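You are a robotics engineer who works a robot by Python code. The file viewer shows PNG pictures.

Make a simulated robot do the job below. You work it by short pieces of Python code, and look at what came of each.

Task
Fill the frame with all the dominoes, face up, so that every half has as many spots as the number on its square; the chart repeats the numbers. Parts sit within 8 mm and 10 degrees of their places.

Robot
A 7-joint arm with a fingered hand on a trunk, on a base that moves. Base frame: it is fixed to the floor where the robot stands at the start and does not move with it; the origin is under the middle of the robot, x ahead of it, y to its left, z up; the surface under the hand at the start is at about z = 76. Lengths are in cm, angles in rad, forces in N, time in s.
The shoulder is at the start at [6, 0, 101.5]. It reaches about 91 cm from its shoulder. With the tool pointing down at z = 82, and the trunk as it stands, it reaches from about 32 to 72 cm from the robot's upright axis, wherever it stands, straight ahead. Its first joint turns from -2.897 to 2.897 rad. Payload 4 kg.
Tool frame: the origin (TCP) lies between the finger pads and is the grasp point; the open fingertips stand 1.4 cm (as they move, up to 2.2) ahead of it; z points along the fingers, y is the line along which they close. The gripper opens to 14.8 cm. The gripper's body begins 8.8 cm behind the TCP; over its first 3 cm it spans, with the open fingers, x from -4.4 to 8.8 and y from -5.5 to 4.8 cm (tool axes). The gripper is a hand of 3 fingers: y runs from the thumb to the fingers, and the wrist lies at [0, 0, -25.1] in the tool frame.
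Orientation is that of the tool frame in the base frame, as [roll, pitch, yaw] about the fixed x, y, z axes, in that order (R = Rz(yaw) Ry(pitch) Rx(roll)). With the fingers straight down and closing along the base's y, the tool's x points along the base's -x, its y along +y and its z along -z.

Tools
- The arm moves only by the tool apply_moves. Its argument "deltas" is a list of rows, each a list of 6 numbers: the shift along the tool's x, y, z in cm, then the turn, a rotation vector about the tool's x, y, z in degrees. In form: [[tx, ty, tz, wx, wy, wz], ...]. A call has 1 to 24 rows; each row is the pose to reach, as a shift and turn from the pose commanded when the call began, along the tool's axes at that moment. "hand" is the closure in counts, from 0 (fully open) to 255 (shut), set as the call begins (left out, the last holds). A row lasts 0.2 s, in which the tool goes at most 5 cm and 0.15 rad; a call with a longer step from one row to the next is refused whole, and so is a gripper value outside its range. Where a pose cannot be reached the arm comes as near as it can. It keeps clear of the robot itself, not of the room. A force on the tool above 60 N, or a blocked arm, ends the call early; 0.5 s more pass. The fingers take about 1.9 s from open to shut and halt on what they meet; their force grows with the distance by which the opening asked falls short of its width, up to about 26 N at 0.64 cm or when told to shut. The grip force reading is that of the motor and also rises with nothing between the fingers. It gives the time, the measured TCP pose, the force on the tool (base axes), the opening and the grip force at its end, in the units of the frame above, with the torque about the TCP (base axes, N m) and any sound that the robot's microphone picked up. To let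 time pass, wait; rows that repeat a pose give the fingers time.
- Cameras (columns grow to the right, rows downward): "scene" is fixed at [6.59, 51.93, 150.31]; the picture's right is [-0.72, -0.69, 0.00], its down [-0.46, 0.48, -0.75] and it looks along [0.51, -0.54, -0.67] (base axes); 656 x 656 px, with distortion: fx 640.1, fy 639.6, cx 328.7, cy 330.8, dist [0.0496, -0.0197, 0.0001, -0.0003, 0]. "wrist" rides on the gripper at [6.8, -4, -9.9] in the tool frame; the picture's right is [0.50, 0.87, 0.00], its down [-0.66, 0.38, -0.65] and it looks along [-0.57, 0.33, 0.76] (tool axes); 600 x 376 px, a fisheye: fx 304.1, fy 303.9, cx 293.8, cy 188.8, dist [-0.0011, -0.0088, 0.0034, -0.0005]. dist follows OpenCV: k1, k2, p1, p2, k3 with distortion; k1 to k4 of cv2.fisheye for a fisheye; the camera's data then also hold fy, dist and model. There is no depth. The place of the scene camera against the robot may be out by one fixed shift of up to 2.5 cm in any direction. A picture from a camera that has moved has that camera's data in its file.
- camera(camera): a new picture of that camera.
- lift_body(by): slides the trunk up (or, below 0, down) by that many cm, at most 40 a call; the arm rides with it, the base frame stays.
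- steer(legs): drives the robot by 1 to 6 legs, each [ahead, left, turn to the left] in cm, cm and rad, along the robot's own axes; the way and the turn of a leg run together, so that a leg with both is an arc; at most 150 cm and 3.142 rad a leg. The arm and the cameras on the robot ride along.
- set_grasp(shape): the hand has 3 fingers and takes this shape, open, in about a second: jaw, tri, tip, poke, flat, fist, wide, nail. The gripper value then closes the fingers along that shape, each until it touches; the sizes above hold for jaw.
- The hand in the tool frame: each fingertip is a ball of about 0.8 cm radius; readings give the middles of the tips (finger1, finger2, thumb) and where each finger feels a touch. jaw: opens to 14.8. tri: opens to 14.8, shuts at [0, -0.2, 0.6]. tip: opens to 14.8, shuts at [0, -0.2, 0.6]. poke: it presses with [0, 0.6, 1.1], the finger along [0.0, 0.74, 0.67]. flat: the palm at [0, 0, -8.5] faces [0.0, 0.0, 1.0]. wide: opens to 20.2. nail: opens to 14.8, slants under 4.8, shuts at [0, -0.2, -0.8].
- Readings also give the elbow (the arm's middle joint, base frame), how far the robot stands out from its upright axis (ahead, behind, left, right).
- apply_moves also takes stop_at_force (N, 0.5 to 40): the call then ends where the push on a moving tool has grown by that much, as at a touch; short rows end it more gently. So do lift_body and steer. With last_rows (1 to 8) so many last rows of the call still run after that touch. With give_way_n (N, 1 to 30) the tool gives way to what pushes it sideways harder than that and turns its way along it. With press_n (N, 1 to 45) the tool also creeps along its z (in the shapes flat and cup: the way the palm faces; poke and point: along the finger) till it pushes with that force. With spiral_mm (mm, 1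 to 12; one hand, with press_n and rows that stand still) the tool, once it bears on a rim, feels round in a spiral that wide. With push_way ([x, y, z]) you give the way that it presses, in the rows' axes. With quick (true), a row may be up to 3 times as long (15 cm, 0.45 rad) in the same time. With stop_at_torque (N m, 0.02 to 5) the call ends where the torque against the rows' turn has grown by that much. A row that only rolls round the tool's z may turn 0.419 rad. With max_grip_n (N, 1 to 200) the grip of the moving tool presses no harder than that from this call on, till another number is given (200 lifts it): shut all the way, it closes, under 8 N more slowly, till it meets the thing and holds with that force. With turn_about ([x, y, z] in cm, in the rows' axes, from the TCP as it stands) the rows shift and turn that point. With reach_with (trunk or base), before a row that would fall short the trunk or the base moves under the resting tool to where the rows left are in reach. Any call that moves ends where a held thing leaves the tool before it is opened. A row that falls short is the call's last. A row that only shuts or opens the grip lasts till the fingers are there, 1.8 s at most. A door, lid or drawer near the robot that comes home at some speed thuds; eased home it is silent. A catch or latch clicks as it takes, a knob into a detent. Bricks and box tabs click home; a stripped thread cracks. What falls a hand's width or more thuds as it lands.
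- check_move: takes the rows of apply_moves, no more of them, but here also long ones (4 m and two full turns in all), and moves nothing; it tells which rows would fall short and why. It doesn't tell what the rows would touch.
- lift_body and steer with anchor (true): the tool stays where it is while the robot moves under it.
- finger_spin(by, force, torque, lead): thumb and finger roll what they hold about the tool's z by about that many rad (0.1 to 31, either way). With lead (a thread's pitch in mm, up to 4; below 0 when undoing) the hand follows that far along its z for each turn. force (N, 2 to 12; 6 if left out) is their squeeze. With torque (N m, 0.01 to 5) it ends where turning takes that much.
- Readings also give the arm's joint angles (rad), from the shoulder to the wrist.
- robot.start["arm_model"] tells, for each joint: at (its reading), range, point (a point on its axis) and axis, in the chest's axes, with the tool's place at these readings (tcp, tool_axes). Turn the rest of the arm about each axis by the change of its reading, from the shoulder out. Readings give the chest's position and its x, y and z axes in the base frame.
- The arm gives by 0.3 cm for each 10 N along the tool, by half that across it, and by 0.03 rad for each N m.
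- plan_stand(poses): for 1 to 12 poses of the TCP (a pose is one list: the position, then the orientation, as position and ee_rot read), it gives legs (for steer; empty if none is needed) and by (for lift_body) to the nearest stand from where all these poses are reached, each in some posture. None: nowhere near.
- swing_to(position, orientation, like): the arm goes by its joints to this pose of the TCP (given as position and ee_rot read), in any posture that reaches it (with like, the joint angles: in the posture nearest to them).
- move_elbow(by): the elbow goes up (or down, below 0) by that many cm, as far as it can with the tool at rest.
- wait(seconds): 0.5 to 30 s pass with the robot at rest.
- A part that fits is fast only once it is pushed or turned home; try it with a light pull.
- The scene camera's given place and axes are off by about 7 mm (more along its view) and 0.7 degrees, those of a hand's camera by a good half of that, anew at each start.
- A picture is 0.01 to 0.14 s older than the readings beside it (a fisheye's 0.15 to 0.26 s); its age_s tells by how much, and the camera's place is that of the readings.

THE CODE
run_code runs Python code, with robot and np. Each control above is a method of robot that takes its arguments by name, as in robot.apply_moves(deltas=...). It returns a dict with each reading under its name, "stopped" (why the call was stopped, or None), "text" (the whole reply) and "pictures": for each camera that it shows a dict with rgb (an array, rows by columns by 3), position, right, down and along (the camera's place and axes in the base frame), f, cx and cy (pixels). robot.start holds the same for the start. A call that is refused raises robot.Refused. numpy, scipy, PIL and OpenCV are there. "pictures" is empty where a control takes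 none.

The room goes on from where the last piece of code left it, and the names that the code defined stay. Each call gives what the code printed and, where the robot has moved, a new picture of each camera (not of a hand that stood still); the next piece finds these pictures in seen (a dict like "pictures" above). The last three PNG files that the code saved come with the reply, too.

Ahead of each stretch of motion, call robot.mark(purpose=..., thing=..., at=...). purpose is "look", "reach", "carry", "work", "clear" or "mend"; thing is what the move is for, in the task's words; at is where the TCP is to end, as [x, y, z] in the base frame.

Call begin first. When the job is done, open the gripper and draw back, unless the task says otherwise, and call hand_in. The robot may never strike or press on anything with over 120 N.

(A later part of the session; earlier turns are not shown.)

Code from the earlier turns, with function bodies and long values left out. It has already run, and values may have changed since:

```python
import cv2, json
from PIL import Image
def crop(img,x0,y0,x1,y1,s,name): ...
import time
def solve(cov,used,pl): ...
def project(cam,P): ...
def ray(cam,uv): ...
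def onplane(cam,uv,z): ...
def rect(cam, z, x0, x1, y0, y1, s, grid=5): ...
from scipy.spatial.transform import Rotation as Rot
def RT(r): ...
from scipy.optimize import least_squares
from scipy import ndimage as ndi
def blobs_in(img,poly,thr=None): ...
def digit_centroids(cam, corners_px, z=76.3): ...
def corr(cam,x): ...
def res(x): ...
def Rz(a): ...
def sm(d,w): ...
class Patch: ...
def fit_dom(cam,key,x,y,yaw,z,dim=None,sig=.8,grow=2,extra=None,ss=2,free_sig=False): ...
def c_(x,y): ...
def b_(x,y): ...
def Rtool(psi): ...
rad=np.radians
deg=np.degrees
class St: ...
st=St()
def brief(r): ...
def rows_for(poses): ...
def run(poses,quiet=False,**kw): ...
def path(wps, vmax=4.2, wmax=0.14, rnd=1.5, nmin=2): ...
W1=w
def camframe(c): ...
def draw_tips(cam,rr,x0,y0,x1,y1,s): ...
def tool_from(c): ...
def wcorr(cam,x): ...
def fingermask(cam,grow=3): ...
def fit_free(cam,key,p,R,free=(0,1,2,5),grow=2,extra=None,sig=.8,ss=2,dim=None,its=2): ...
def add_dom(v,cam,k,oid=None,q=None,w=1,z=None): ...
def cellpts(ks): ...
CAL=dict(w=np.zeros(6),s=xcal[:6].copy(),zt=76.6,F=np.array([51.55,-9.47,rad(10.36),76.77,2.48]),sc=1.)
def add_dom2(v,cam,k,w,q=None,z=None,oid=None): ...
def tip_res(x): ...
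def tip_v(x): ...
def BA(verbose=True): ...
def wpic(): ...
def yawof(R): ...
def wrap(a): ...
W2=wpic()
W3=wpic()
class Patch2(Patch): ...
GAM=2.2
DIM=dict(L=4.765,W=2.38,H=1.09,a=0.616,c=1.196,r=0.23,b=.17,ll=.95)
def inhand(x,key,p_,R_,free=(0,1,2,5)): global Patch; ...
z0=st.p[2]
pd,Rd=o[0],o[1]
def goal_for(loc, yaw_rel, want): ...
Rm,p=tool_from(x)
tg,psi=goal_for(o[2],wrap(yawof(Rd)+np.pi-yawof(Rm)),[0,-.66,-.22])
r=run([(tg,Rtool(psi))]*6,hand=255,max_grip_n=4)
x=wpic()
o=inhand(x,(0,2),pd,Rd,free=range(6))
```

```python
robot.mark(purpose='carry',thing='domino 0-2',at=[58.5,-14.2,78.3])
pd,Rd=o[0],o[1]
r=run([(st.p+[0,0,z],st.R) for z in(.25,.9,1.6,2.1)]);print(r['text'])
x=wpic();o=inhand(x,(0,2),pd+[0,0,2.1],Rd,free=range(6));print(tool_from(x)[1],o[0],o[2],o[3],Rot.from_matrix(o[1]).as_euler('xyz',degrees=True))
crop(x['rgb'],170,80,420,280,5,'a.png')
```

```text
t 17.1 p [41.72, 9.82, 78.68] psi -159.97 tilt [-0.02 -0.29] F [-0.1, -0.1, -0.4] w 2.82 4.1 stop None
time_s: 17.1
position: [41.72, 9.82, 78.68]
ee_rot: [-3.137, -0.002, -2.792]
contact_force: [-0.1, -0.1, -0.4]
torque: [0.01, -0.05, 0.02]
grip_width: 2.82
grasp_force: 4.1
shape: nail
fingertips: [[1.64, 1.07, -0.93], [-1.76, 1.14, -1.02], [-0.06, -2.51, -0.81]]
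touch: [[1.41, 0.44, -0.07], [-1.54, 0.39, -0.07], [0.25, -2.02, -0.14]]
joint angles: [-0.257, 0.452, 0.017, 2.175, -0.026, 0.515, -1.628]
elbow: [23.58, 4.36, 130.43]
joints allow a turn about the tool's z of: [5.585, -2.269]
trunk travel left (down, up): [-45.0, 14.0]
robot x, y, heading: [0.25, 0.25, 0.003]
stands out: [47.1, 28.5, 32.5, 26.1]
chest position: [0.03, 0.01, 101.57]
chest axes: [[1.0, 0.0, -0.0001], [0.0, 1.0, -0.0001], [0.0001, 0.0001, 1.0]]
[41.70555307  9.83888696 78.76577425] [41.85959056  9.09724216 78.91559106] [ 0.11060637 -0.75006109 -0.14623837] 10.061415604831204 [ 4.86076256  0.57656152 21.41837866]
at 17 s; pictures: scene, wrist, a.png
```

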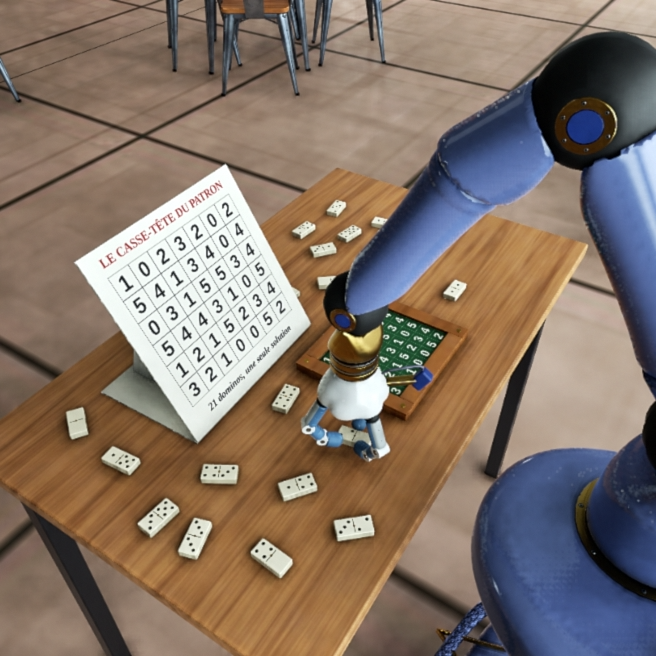

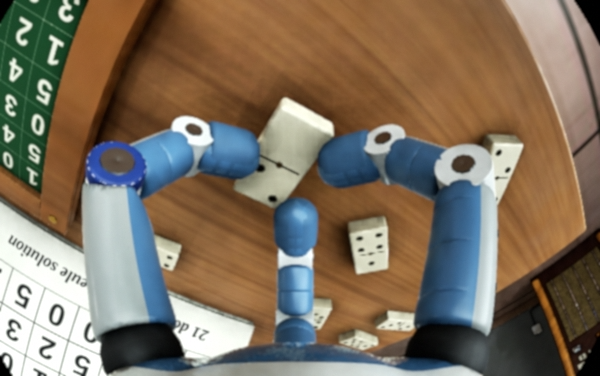

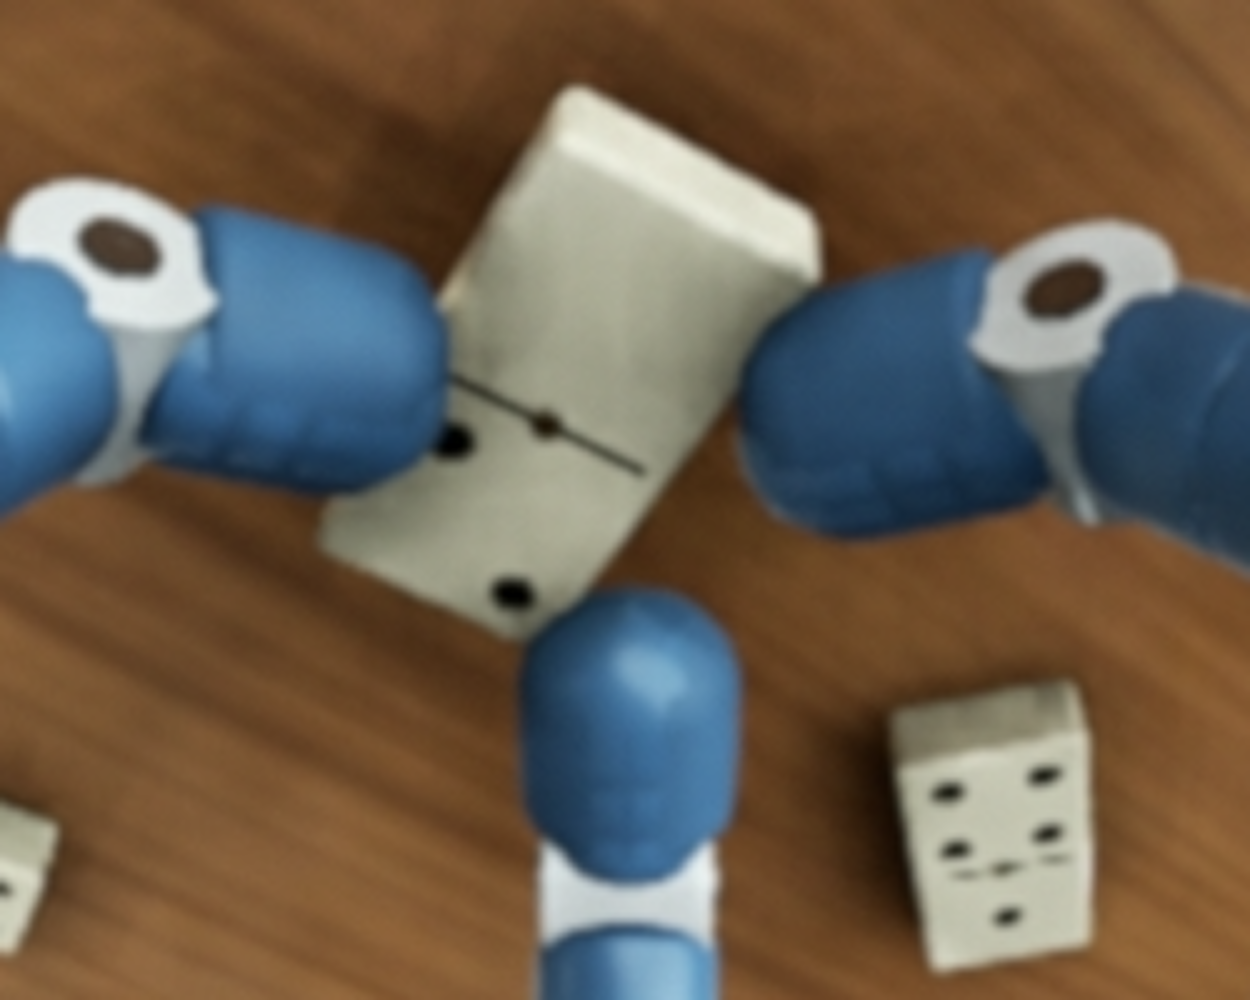

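```python
def fpos(a,b,F=None):
    F=CAL['F'] if F is None else F;return F[:2]+Rz(F[2])[:2,:2]@[a,b]
Rm,p=tool_from(x);HELD=(o[2],Rm.T@o[1])
psi=st.psi+wrap(CAL['F'][2]-np.pi/2-yawof(o[1]))
c=fpos(2.5*2.475-.3,-2.5*2.475+.3)-(Rtool(psi)@HELD[0])[:2]
ps=path([[st.p[0]+1.5,st.p[1]-2,80.2,st.psi-.12],[c[0]-1.2,c[1]+1.5,80.2,psi+.08],[*c,79.4,psi]],vmax=3.2,rnd=1.5);print(len(ps),deg(psi))
r=run(ps);print(r['text'])
time.sleep(.4);x=wpic();W4=x;Rm,p=tool_from(x)
o=inhand(x,(0,2),p+Rm@HELD[0],Rm@HELD[1],free=range(6));print(p,o[0],o[2],o[3],Rot.from_matrix(o[1]).as_euler('xyz',degrees=True))
crop(x['rgb'],100,0,500,320,3,'a.png')
```

```text
15 98.95408672857056
t 20.7 p [59.05, -13.86, 79.41] psi 99.06 tilt [ 0.19 -0.26] F [0.6, -0.3, 0.0] w 2.84 3.9 stop None
time_s: 20.7
position: [59.05, -13.86, 79.41]
ee_rot: [3.139, 0.005, 1.729]
contact_force: [0.6, -0.3, 0.0]
torque: [0.01, 0.03, 0.01]
grip_width: 2.84
grasp_force: 3.9
shape: nail
fingertips: [[1.64, 1.07, -0.93], [-1.83, 1.12, -0.94], [-0.06, -2.51, -0.81]]
touch: [[1.46, 0.43, -0.07], [-1.5, 0.47, -0.02], [0.09, -2.02, -0.08]]
joint angles: [-0.002, 0.862, -0.408, 1.417, 0.38, 0.935, -0.661]
elbow: [33.73, -1.53, 120.76]
joints allow a turn about the tool's z of: [4.014, -3.142]
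trunk travel left (down, up): [-45.0, 14.0]
robot x, y, heading: [0.25, 0.25, 0.003]
stands out: [64.5, 28.5, 32.5, 26.1]
chest position: [0.03, 0.01, 101.53]
chest axes: [[1.0, 0.0, -0.0001], [0.0, 1.0, -0.0001], [0.0001, 0.0001, 1.0]]
[ 59.14910897 -13.8885472   79.47903413] [ 58.35985359 -13.83775588  79.76938276] [ 0.17278282 -0.77135959 -0.2914773 ] 18.58684031449547 [  1.57925161   0.2570669  -80.9396798 ]
at 21 s; pictures: scene, wrist, a.png
```

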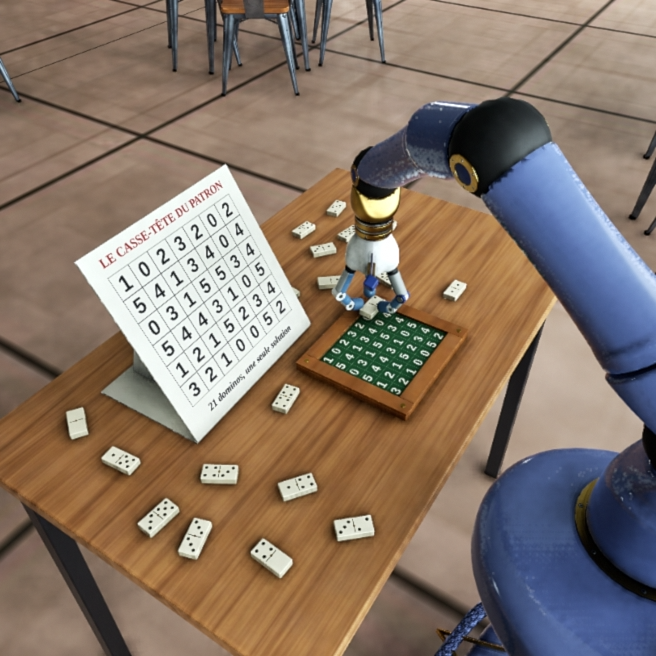

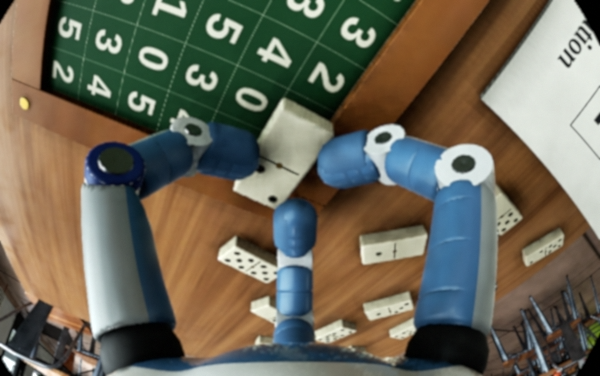

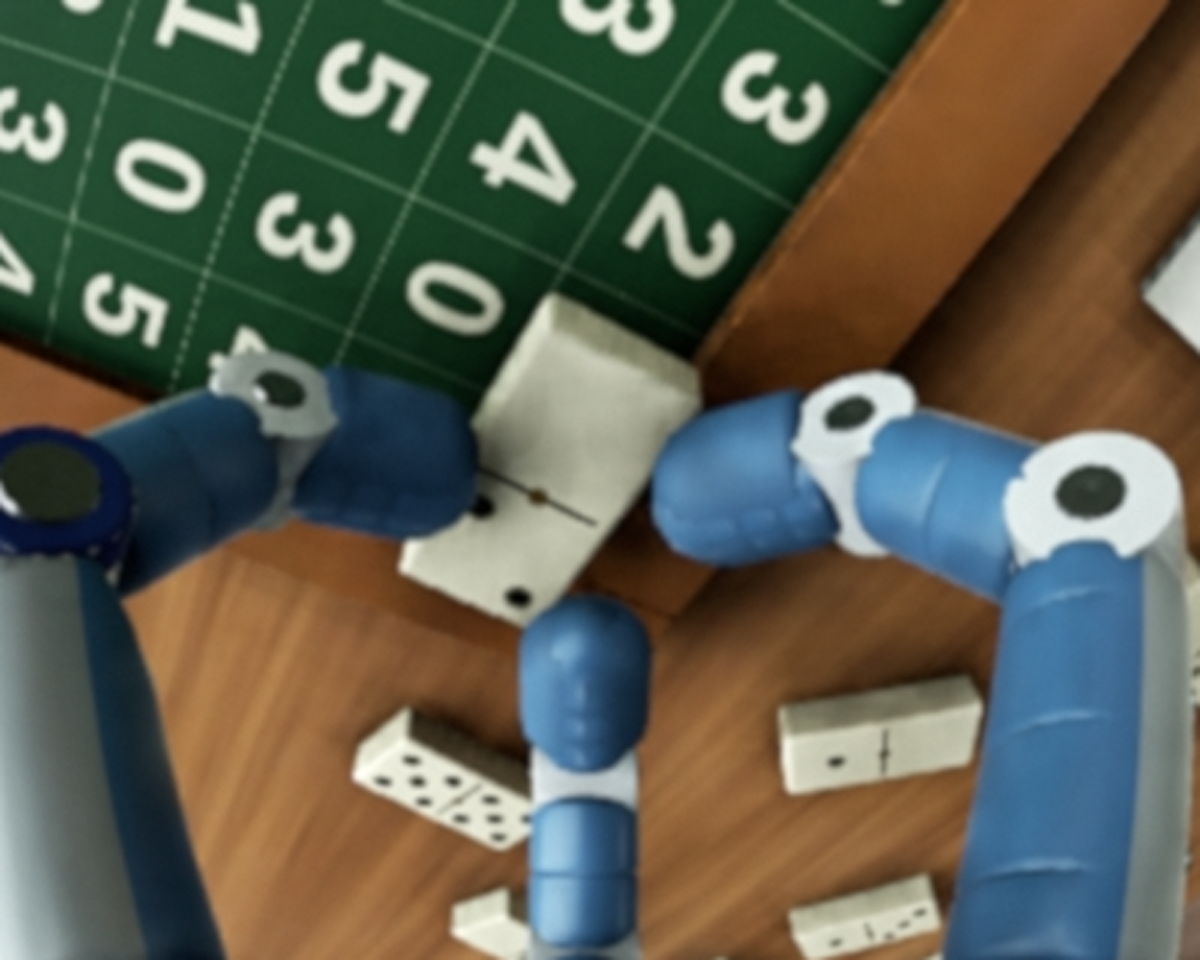

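```python
PITCH=2.48
def greenmask(cam):
    im=cam['rgb'].astype(int);return (im[...,1]>im[...,0]+12)&(im[...,1]>im[...,2]+8)
def grid_obs(cam,F,span=.38):
    # F=(x,y,yaw,z); returns frame points (pitch units), line direction index, pixel
    Rf=Rz(F[2]);o=np.array([F[0],F[1],F[3]]);gm=greenmask(cam).astype(np.float32);g=(cam['rgb'][...,1].astype(np.float32)/255)**2.2
    t=np.linspace(-span,span,31);al=np.linspace(-.12,.12,5);pts=[];ax=[]
    for k in range(-2,3):
        for s in np.arange(-3.375,3.5,.125):
            if abs((s+.5)-round(s+.5))>.1: pts.append((k,s));ax.append(0)
    for k in np.arange(-2.5,3):
        for s in np.arange(-2.875,3,.125):
            if abs(s-round(s))>.1: pts.append((s,k));ax.append(1)
    pts=np.array(pts,float);ax=np.array(ax);n=np.eye(2)[ax];d=np.eye(2)[1-ax]
    Q=pts[:,None,None]*PITCH+n[:,None,None]*t[None,:,None,None]+d[:,None,None]*al[None,None,:,None]
    uv=project(cam,np.concatenate([Q,np.zeros(Q.shape[:-1]+(1,))],-1)@Rf.T+o).astype(np.float32).reshape(len(pts),-1,2)
    ok=cv2.remap(gm,uv[...,0],uv[...,1],cv2.INTER_LINEAR).min(1)>.9
    pr=cv2.remap(g,uv[...,0],uv[...,1],cv2.INTER_LINEAR).reshape(len(pts),31,5).mean(2)
    out=[]
    for i in np.where(ok)[0]:
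        y=pr[i];j=np.argmax(ndi.gaussian_filter1d(y,1.5));bg=np.median(y)
        if j<4 or j>26 or y[j]<bg*1.25: continue
        w=np.clip(y-(bg+.3*(y[j]-bg)),0,None)*(abs(np.arange(31)-j)<6);c=(w*t).sum()/w.sum()
        out.append((*pts[i],ax[i],*project(cam,np.r_[pts[i]*PITCH+n[i]*c,0]@Rf.T+o)))
    return np.array(out).reshape(-1,5)
def grid_res(cam,F,ob,pitch=None,tilt=(0,0)):
    R=Rot.from_rotvec([tilt[0],tilt[1],0]).as_matrix()@Rz(F[2]);o=(cam['position']-[F[0],F[1],F[3]])@R;D=ray(cam,ob[:,3:])@R
    P=o+D*(-o[2]/D[:,2:]);i=ob[:,2].astype(int);k=np.arange(len(ob))
    return (P[k,i]-ob[k,i]*(pitch or PITCH))/np.linalg.norm(P-o,axis=1)*cam['f']
def fit_grid(cam,F,tilt=False,verbose=True):
    F=np.array(F[:4],float)
    for it in range(3):
        ob=grid_obs(cam,F,.38 if it==0 else .3)
        o=least_squares(lambda v:grid_res(cam,v[:4],ob,None,v[4:] if tilt else(0,0)),np.r_[F,[0,0] if tilt else []],loss='soft_l1',f_scale=.3);F=o.x[:4]
    if verbose: print('grid',len(ob),o.x[[0,1,3]].round(3),'yaw %.2f'%deg(F[2]),deg(o.x[4:]).round(2),'rms %.2f'%np.sqrt(np.mean(o.fun**2)))
    return F,ob
c4=wcorr(W4,CAL['w'])
F4,ob4=fit_grid(c4,CAL['F']);fit_grid(c4,F4,True);print(CAL['F'])
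def frect(cam,F,z,s=50,a0=-10,a1=10,b0=-11.5,b1=11.5):
    A,B=np.meshgrid(a1-(np.arange(int((a1-a0)*s))+.5)/s,b1-(np.arange(int((b1-b0)*s))+.5)/s,indexing='ij')
    uv=project(cam,np.stack([A,B,0*A+z],-1)@Rz(F[2]).T+[F[0],F[1],F[3]]).astype(np.float32)
    im=cv2.remap(cam['rgb'],uv[...,0],uv[...,1],cv2.INTER_CUBIC)
    for k in range(-3,4):
        for j in np.arange(-3.5,4): cv2.drawMarker(im,(int((b1-j*PITCH)*s),int((a1-k*PITCH)*s)),(255,0,0),cv2.MARKER_CROSS,12,1)
    return im
Image.fromarray(frect(c4,F4,0)).save('a.png');Image.fromarray(frect(c4,F4,.5)).save('b.png')
```

```text
grid 161 [51.638 -9.092 77.16 ] yaw 10.41 [] rms 0.14
grid 162 [51.644 -9.094 77.13 ] yaw 10.37 [-0.26  0.13] rms 0.12
[51.4776405  -9.12971005  0.18251208 77.02787071  2.47013405]
at 21 s; pictures: a.png, b.png
```

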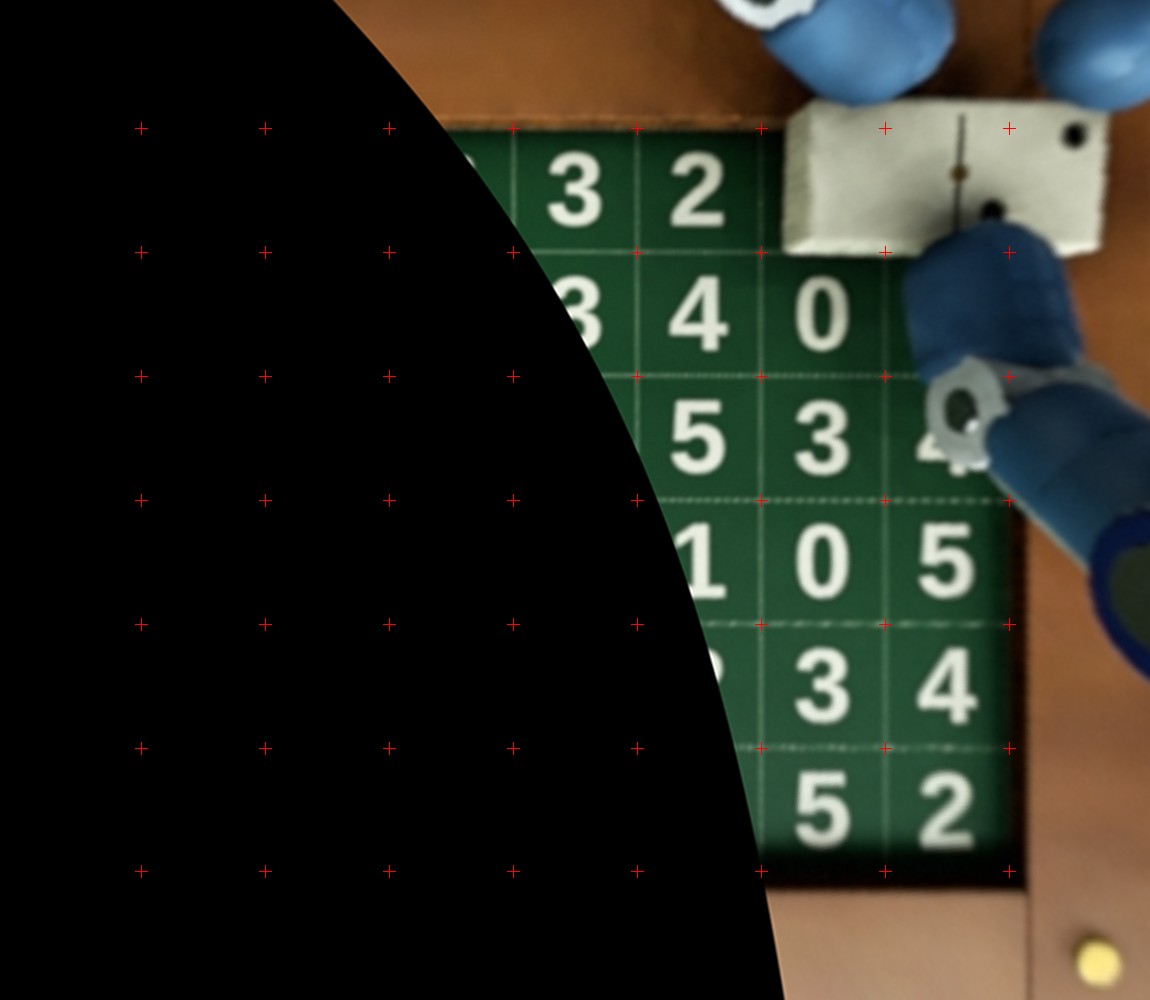

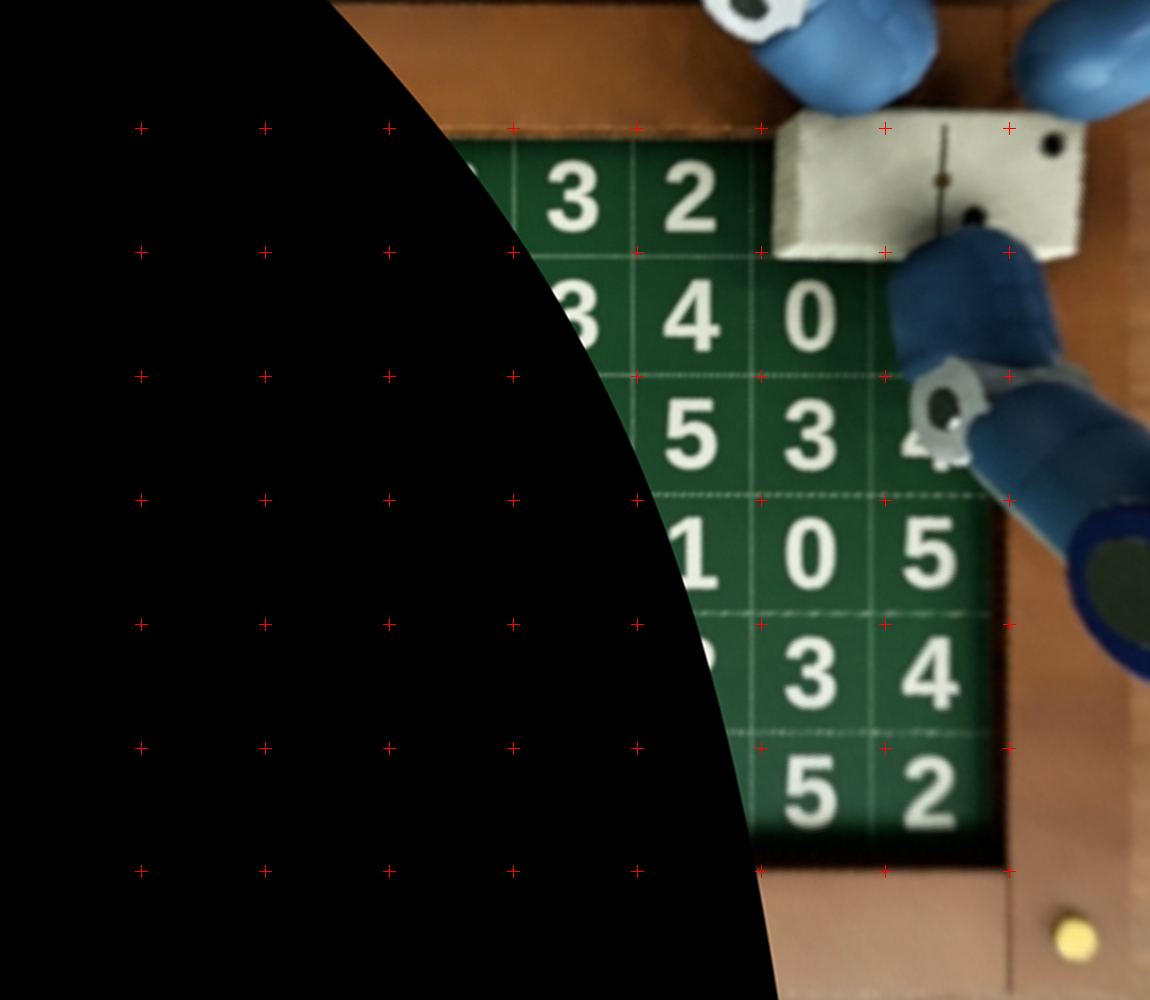

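```python
class Patch3(Patch2):
    def setmask(s,key,p,R,dim,grow=3,extra=None):
        l=s.layers(key,p,R,dim,.5);sil=(l[0]+l[4]+l[5])>.3
        ex=np.ones_like(sil) if extra is None else extra[s.y0:s.y1,s.x0:s.x1]
        s.Y=255*(s.img[...,1:].mean(2)/255)**GAM
        if grow>0:
            m=ndi.binary_dilation(sil,iterations=grow)
            out=~ndi.binary_dilation(sil,iterations=grow+1)&ex
            idx=ndi.distance_transform_edt(~out,return_distances=False,return_indices=True)
            s.bg=ndi.gaussian_filter(s.Y[idx[0],idx[1]],1.0)
            # leave out edge pixels that stand before something bright
            bright=ndi.binary_dilation(s.bg>.42*np.median(s.Y[l[0]>.9]) if (l[0]>.9).any() else s.bg>70,iterations=2)
            m&=~(bright&~ndi.binary_erosion(sil,iterations=3))
        else:
            m=ndi.binary_erosion(l[0]>.9,iterations=-grow) if grow<0 else l[0]>.9;s.bg=np.zeros_like(s.Y)
        s.m=m&ex
    def resid(s,key,p,R,dim,sig,show=False):
        l=s.layers(key,p,R,dim,sig);Y=s.Y;l.append((1-l[0]-l[4]-l[5])*s.bg/20)
        A=np.stack([np.ones(s.m.sum())]+[x[s.m] for x in l],1);y=Y[s.m]
        reg=np.r_[np.full(7,1e-3),np.full(len(l)-6,.3)]
        co=np.linalg.solve(A.T@A+np.diag(reg),A.T@y);s.co=co
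        if show:
            M=co[0]+sum(c*x for c,x in zip(co[1:],l));return np.hstack([Y,M*s.m,128+3*(M-Y)*s.m])
        return A@co-y
def fingermask(cam,grow=3):
    im=cv2.GaussianBlur(cam['rgb'].astype(np.float32),(0,0),.8);m=(im[...,2]>im[...,0]+3)&(im[...,2]>im[...,1]-2)
    m=ndi.binary_opening(m,iterations=2)
    return ~ndi.binary_dilation(m,iterations=grow)
def inhand(x,key,p_,R_,free=(0,1,2,5),grow=2,show=None):
    global Patch
    Patch=Patch3
    c=wcorr(x,CAL['w']);p_,R_,e,P=fit_free(c,key,p_,R_,free=free,extra=fingermask(x,3),sig=1.,ss=1,grow=grow);Rm,p=tool_from(x)
    if show: Image.fromarray(cv2.resize(np.clip(P.resid(key,p_,R_,DIM,1.,show=True),0,255).astype(np.uint8),None,fx=2.5,fy=2.5)).save(show)
    return p_,R_,Rm.T@(p_-p),e,P
Rm,p=tool_from(W4)
t0=time.time()
o=inhand(W4,(0,2),p+Rm@HELD[0],Rm@HELD[1],free=range(6),show='a.png');print(o[0],o[2],o[3],Rot.from_matrix(o[1]).as_euler('xyz',degrees=True),time.time()-t0)
o2=inhand(W4,(0,2),p+Rm@HELD[0],Rm@HELD[1],free=(0,1,5),grow=-2,show='b.png');print(o2[0],o2[2],o2[3],Rot.from_matrix(o2[1]).as_euler('xyz',degrees=True))
```

```text
[ 58.36389399 -13.84561782  79.75742641] [ 0.16441293 -0.76860808 -0.2794996 ] 18.61573375081542 [  1.64239624   0.20877759 -80.90642405] 6.43116021156311
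[ 58.42968543 -13.92508003  79.6243047 ] [ 0.07594692 -0.7161618  -0.14612981] 17.85990169279106 [  5.16239352   0.30101474 -80.53903112]
at 21 s; pictures: a.png, b.png
```

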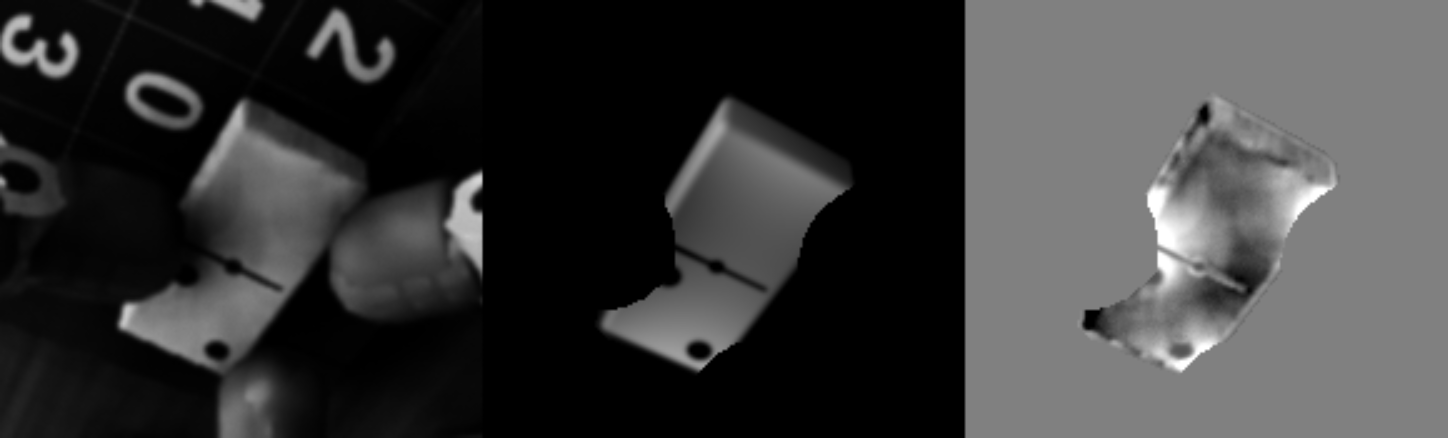

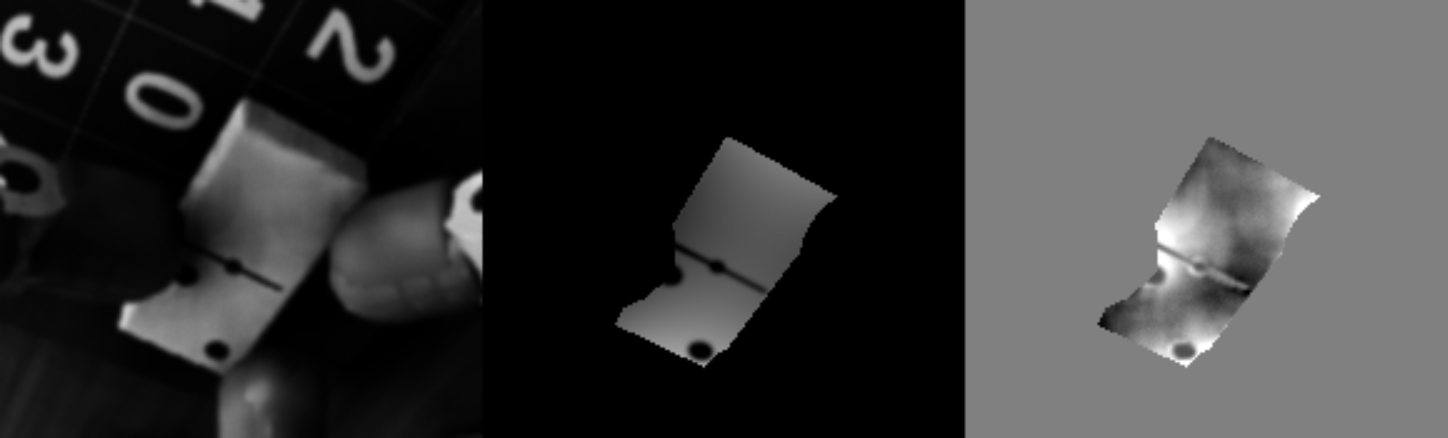

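```python
class Patch4(Patch3):
    def resid(s,key,p,R,dim,sig,show=False):
        l=s.layers(key,p,R,dim,sig);Y=s.Y;sil=l[0]+l[4]+l[5]
        fg=[l[0]-.97*l[1],l[2],l[3],l[4],l[5]]+l[12:14]+l[16:20];bgl=[1-sil,(1-sil)*s.bg/20]
        g=np.ones_like(Y);m=s.m.astype(np.float32);y=Y[s.m];sg=max(2.,.3/(s.px/1.3*s.ss))
        FG=np.stack([x[s.m] for x in fg],1);BG=np.stack([x[s.m] for x in bgl],1)
        for it in range(3):
            A=np.c_[FG*g[s.m][:,None],BG];co=np.linalg.solve(A.T@A+np.eye(A.shape[1])*.02,A.T@y)
            M=sum(c*x for c,x in zip(co,fg));B=co[-2]*bgl[0]+co[-1]*bgl[1]
            if it<2:
                w=m*np.clip(sil,0,1)**4
                g=(cv2.GaussianBlur((w*M*(Y-B)).astype(np.float32),(0,0),sg)+1)/(cv2.GaussianBlur((w*M*M).astype(np.float32),(0,0),sg)+1);g=np.clip(g,.2,3)
        Rr=(g*M+B-Y)/g*(130/max(co[0],20));s.co=co
        if show: return np.hstack([Y,(g*M+B)*s.m,128+3*Rr*s.m])
        return Rr[s.m]
def inhand(x,key,p_,R_,free=(0,1,2,5),grow=2,show=None,dim=None):
    global Patch
    Patch=Patch4
    c=wcorr(x,CAL['w']);p_,R_,e,P=fit_free(c,key,p_,R_,free=free,extra=fingermask(x,3),sig=1.,ss=1,grow=grow,dim=dim);Rm,p=tool_from(x)
    if show: Image.fromarray(cv2.resize(np.clip(P.resid(key,p_,R_,dim or DIM,1.,show=True),0,255).astype(np.uint8),None,fx=2.5,fy=2.5)).save(show)
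    return p_,R_,Rm.T@(p_-p),e,P
def eul(R): return Rot.from_matrix(R).as_euler('xyz',degrees=True).round(2)
Rm,p=tool_from(W4)
t0=time.time()
o=inhand(W4,(0,2),p+Rm@HELD[0],Rm@HELD[1],free=range(6),show='a.png');print(o[0],o[2],o[3],eul(o[1]),time.time()-t0)
o4=o
for x in(W1,W2,W3):
    o=inhand(x,(0,2),np.array([42.1,9.3,76.95]),Rz(rad(24.7)),free=range(6),show='b.png');print(o[0],o[2],o[3],eul(o[1]))
```

```text
[ 58.41163843 -13.90902829  79.65508506] [ 0.09455171 -0.7314509  -0.17696647] 16.224788552600863 [  2.14  -1.33 -80.82] 8.404114723205566
[42.10666112  9.3139873  76.97541715] [-0.22585531 -0.12893025  3.47503992] 5.431212127439572 [ 0.08  0.14 24.66]
[41.97948752  9.23899127 76.89713819] [ 0.19118243 -0.79887085  0.45934824] 9.760934273810328 [-0.22 -0.04 24.77]
[42.15658824  9.33322704 77.02651009] [ 0.08458894 -0.81459693 -0.99409448] 6.721229769184311 [ 0.24  0.04 24.9 ]
at 21 s; pictures: a.png, b.png
```

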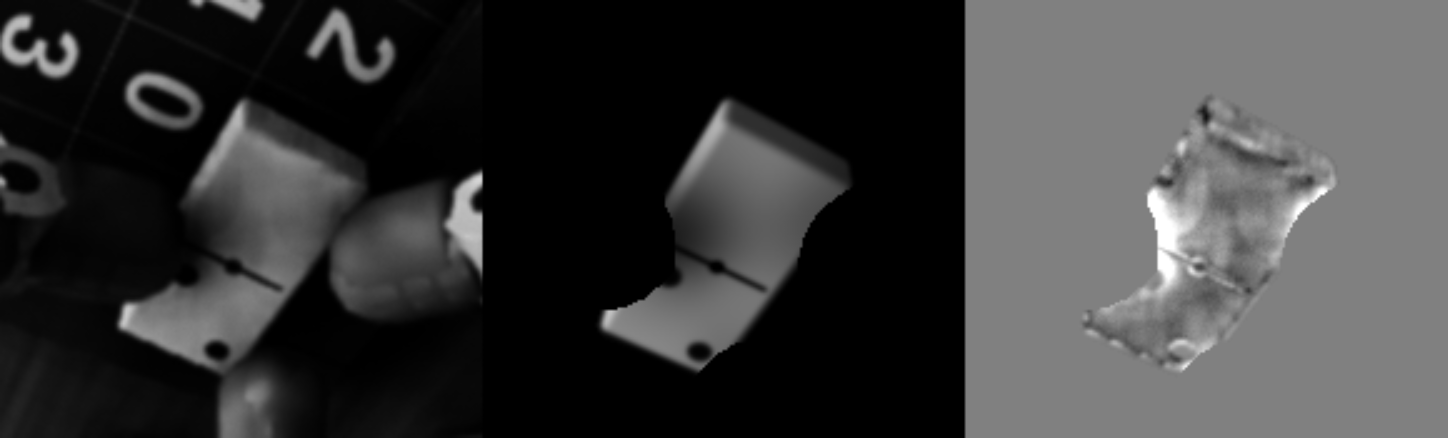

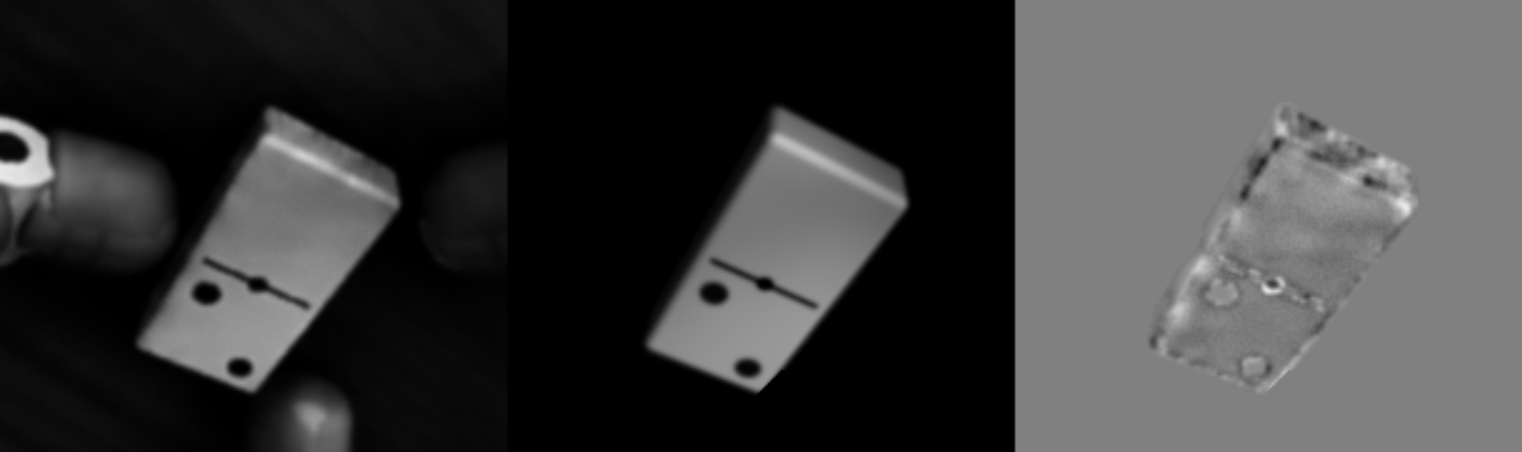

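```python
def inhand(x,key,p_,R_,free=(0,1,2,5),grow=2,show=None,dim=None,fg=5):
    global Patch
    Patch=Patch4
    c=wcorr(x,CAL['w']);p_,R_,e,P=fit_free(c,key,p_,R_,free=free,extra=fingermask(x,fg),sig=1.,ss=1,grow=grow,dim=dim);Rm,p=tool_from(x)
    if show: Image.fromarray(cv2.resize(np.clip(P.resid(key,p_,R_,dim or DIM,1.,show=True),0,255).astype(np.uint8),None,fx=2.5,fy=2.5)).save(show)
    return p_,R_,Rm.T@(p_-p),e,P
def inframe(F,p_,R_):
    Rf=Rz(F[2]);return Rf.T@(p_-[F[0],F[1],F[3]]),Rf.T@R_
o=inhand(W4,(0,2),o4[0],o4[1],free=range(6),fg=6);print(o[2],o[3],eul(o[1]))
pf,Rf=inframe(F4,o[0],o[1]);print(pf,eul(Rf))
def goal_place(x,F,o,want,yaw):
    # want: centre of the domino's top in frame axes; yaw in frame axes
    Rm,p=tool_from(x);pf,Rf=inframe(F,o[0],o[1]);d=wrap(yaw-yawof(Rf));psi=st.psi+d
    shift=Rz(F[2])@(np.array(want)-pf)
    return st.p+shift+(st.R-Rtool(psi))@o[2],psi
tg,psi=goal_place(W4,F4,o,[6.07,-6.1,1.09+.22],-np.pi/2);print(tg-st.p,deg(psi-st.psi))
Rm,p=tool_from(W4);HELD=(o[2],Rm.T@o[1])
a=st.p.copy()
r=run([(np.r_[tg[:2],a[2]-.4],Rtool(psi)),(tg+[0,0,.35],Rtool(psi)),(tg+[0,0,.04],Rtool(psi)),(tg,Rtool(psi))]);print(r['fingertips'],r.get('touch'))
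x=wpic();W5=x;Rm,p=tool_from(x);c=wcorr(x,CAL['w']);F5,ob5=fit_grid(c,F4)
o=inhand(x,(0,2),p+Rm@HELD[0],Rm@HELD[1],free=range(6),fg=6,show='b.png');pf,Rf=inframe(F5,o[0],o[1]);print(o[2],o[3],pf,eul(Rf))
crop(x['rgb'],150,40,450,280,4,'a.png')
```

```text
[ 0.1050872  -0.73473891 -0.19654342] 13.979052557406972 [  1.87  -0.71 -80.84]
[ 5.7878888  -5.9514008   2.51494596] [  1.87  -0.71 -91.25]
[ 0.30391673 -0.07892104 -1.20494596] 1.253670305967611
t 21.7 p [59.26, -14.01, 78.06] psi 99.98 tilt [ 0.13 -0.21] F [-0.5, 0.2, -0.6] w 2.84 3.5 stop None
[[1.64, 1.07, -0.93], [-1.83, 1.12, -0.94], [-0.06, -2.51, -0.81]] [[1.39, 0.44, -0.04], [-1.43, 0.4, -0.02], [0.16, -2.07, -0.1]]
grid 147 [51.599 -9.147 76.999] yaw 10.48 [] rms 0.15
[ 0.10846489 -0.7367795  -0.20431313] 13.339462044902634 [ 5.99900803 -6.02747688  1.37088655] [  1.63  -0.42 -90.31]
at 22 s; pictures: scene, wrist, b.png, a.png
```

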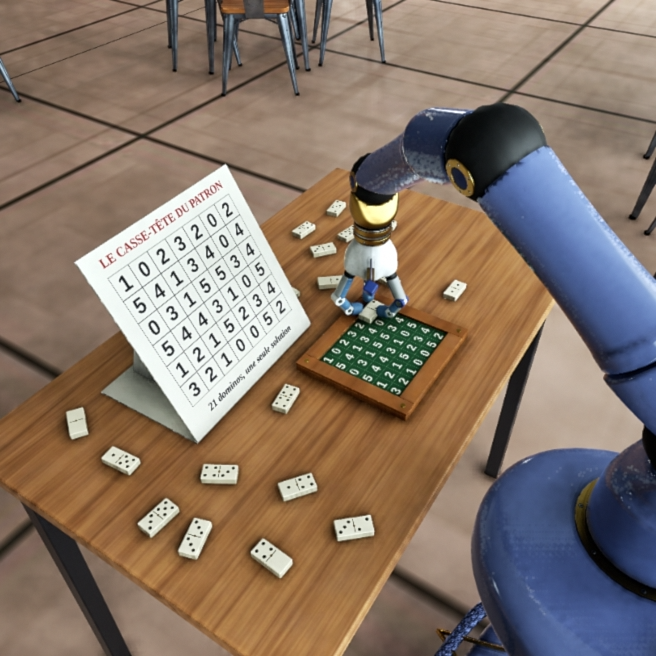

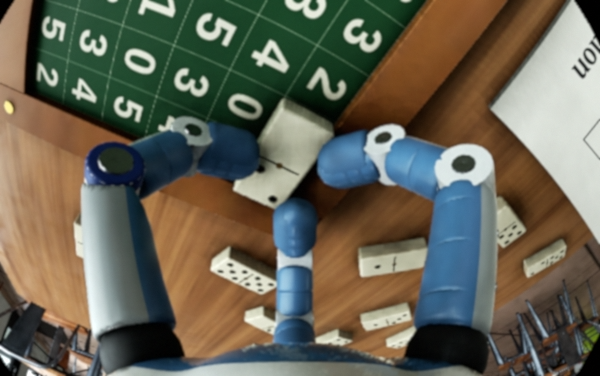

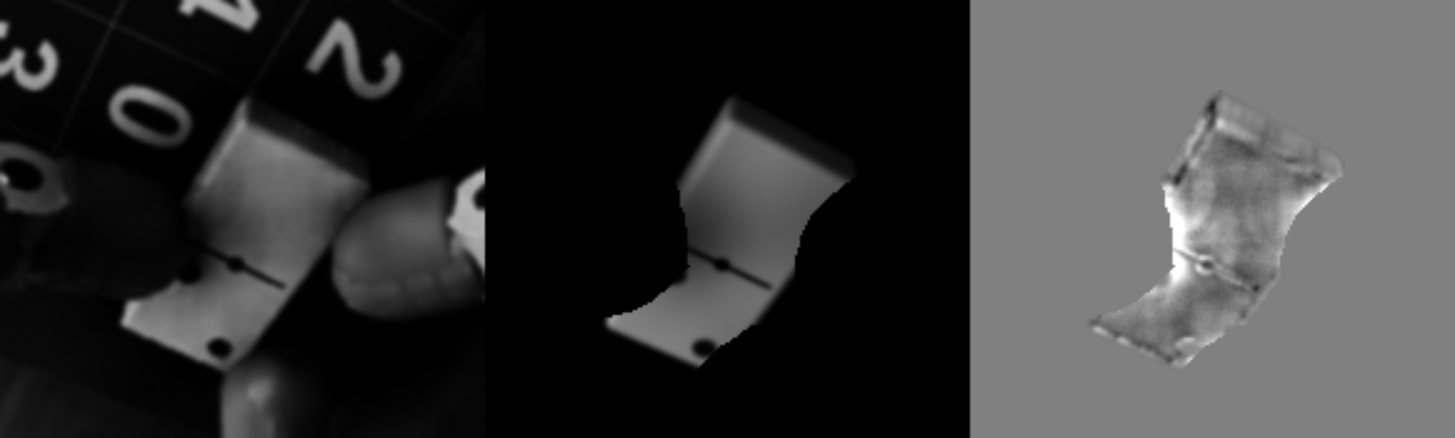

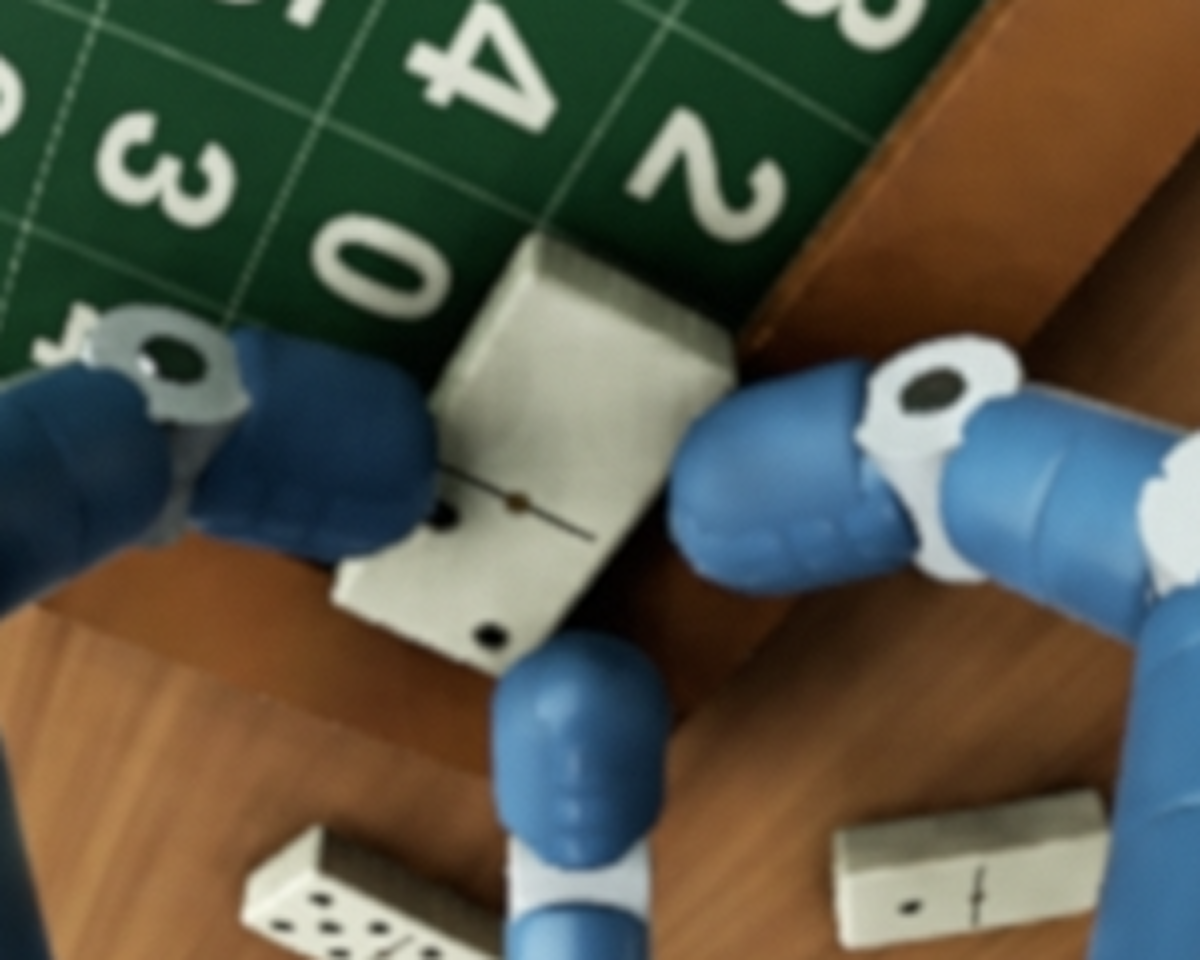

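```python
tg,psi=goal_place(W5,F5,o,[6.2,-6.24,1.14],-np.pi/2);print(tg-st.p)
a=st.p.copy()
r=run([(np.r_[tg[:2],a[2]-.05],Rtool(psi)),(tg,Rtool(psi)),(tg,Rtool(psi))]);print(r['fingertips'],r.get('touch'),r.get('mean force'))
x=wpic();Rm,p=tool_from(x);c=wcorr(x,CAL['w']);F6,ob=fit_grid(c,F5)
o=inhand(x,(0,2),p+Rm@HELD[0],Rm@HELD[1],free=range(6),fg=6);pf,Rf=inframe(F6,o[0],o[1]);print(o[2],o[3],pf,eul(Rf))
robot.mark(purpose='clear',thing='domino 0-2',at=[float(tg[0]),float(tg[1]),float(tg[2]+2)])
r=run([(tg,st.R)],hand=178);print(r['fingertips'])
r=run([(tg+[0,0,z],st.R) for z in(.6,1.5,2,2.05)])
x=wpic();W7=x;Rm,p=tool_from(x);c=wcorr(x,CAL['w']);F7,ob=fit_grid(c,F5)
o=inhand(x,(0,2),np.r_[fpos(6.2,-6.24,F7),F7[3]+1.09],Rz(F7[2]-np.pi/2),free=range(6),show='b.png');pf,Rf=inframe(F7,o[0],o[1]);print(o[2],o[3],pf,eul(Rf))
crop(x['rgb'],150,40,450,280,4,'a.png')
```

```text
[ 0.23615799 -0.16839095 -0.23088655]
t 22.4 p [59.45, -14.11, 78.08] psi 100.55 tilt [ 0.02 -0.23] F [-1.7, 1.0, 3.3] w 2.92 4.4 stop None
[[1.64, 1.07, -0.93], [-1.83, 1.12, -0.94], [-0.04, -2.58, -0.94]] [[1.39, 0.47, -0.19], [-1.61, 0.38, -0.08], [0.08, -1.91, -0.16]] None
grid 142 [51.536 -9.134 77.127] yaw 10.51 [] rms 0.15
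[ 0.12587815 -0.75601004 -0.23258101] 14.349103226183093 [ 6.17121847 -6.19217769  1.25772743] [  1.53   0.03 -90.19]
t 23.7 p [59.61, -14.03, 77.98] psi 100.55 tilt [ 0.13 -0.21] F [0.5, 0.7, 0.6] w 4.6 0.0 stop None
[[2.52, 1.42, -0.82], [-2.57, 1.48, -0.81], [0.02, -3.08, -0.88]]
t 24.8 p [59.63, -14.08, 79.98] psi 100.55 tilt [ 0.13 -0.21] F [-0.1, -0.1, -0.1] w 4.63 0.0 stop None
grid 140 [51.698 -9.078 77.141] yaw 10.47 [] rms 0.13
[ 0.06577438 -0.76828846  1.84870558] 6.925659386291802 [ 6.2392169  -6.29061899  1.062147  ] [ -0.7   -0.85 -90.19]
at 25 s; pictures: scene, wrist, b.png, a.png
```

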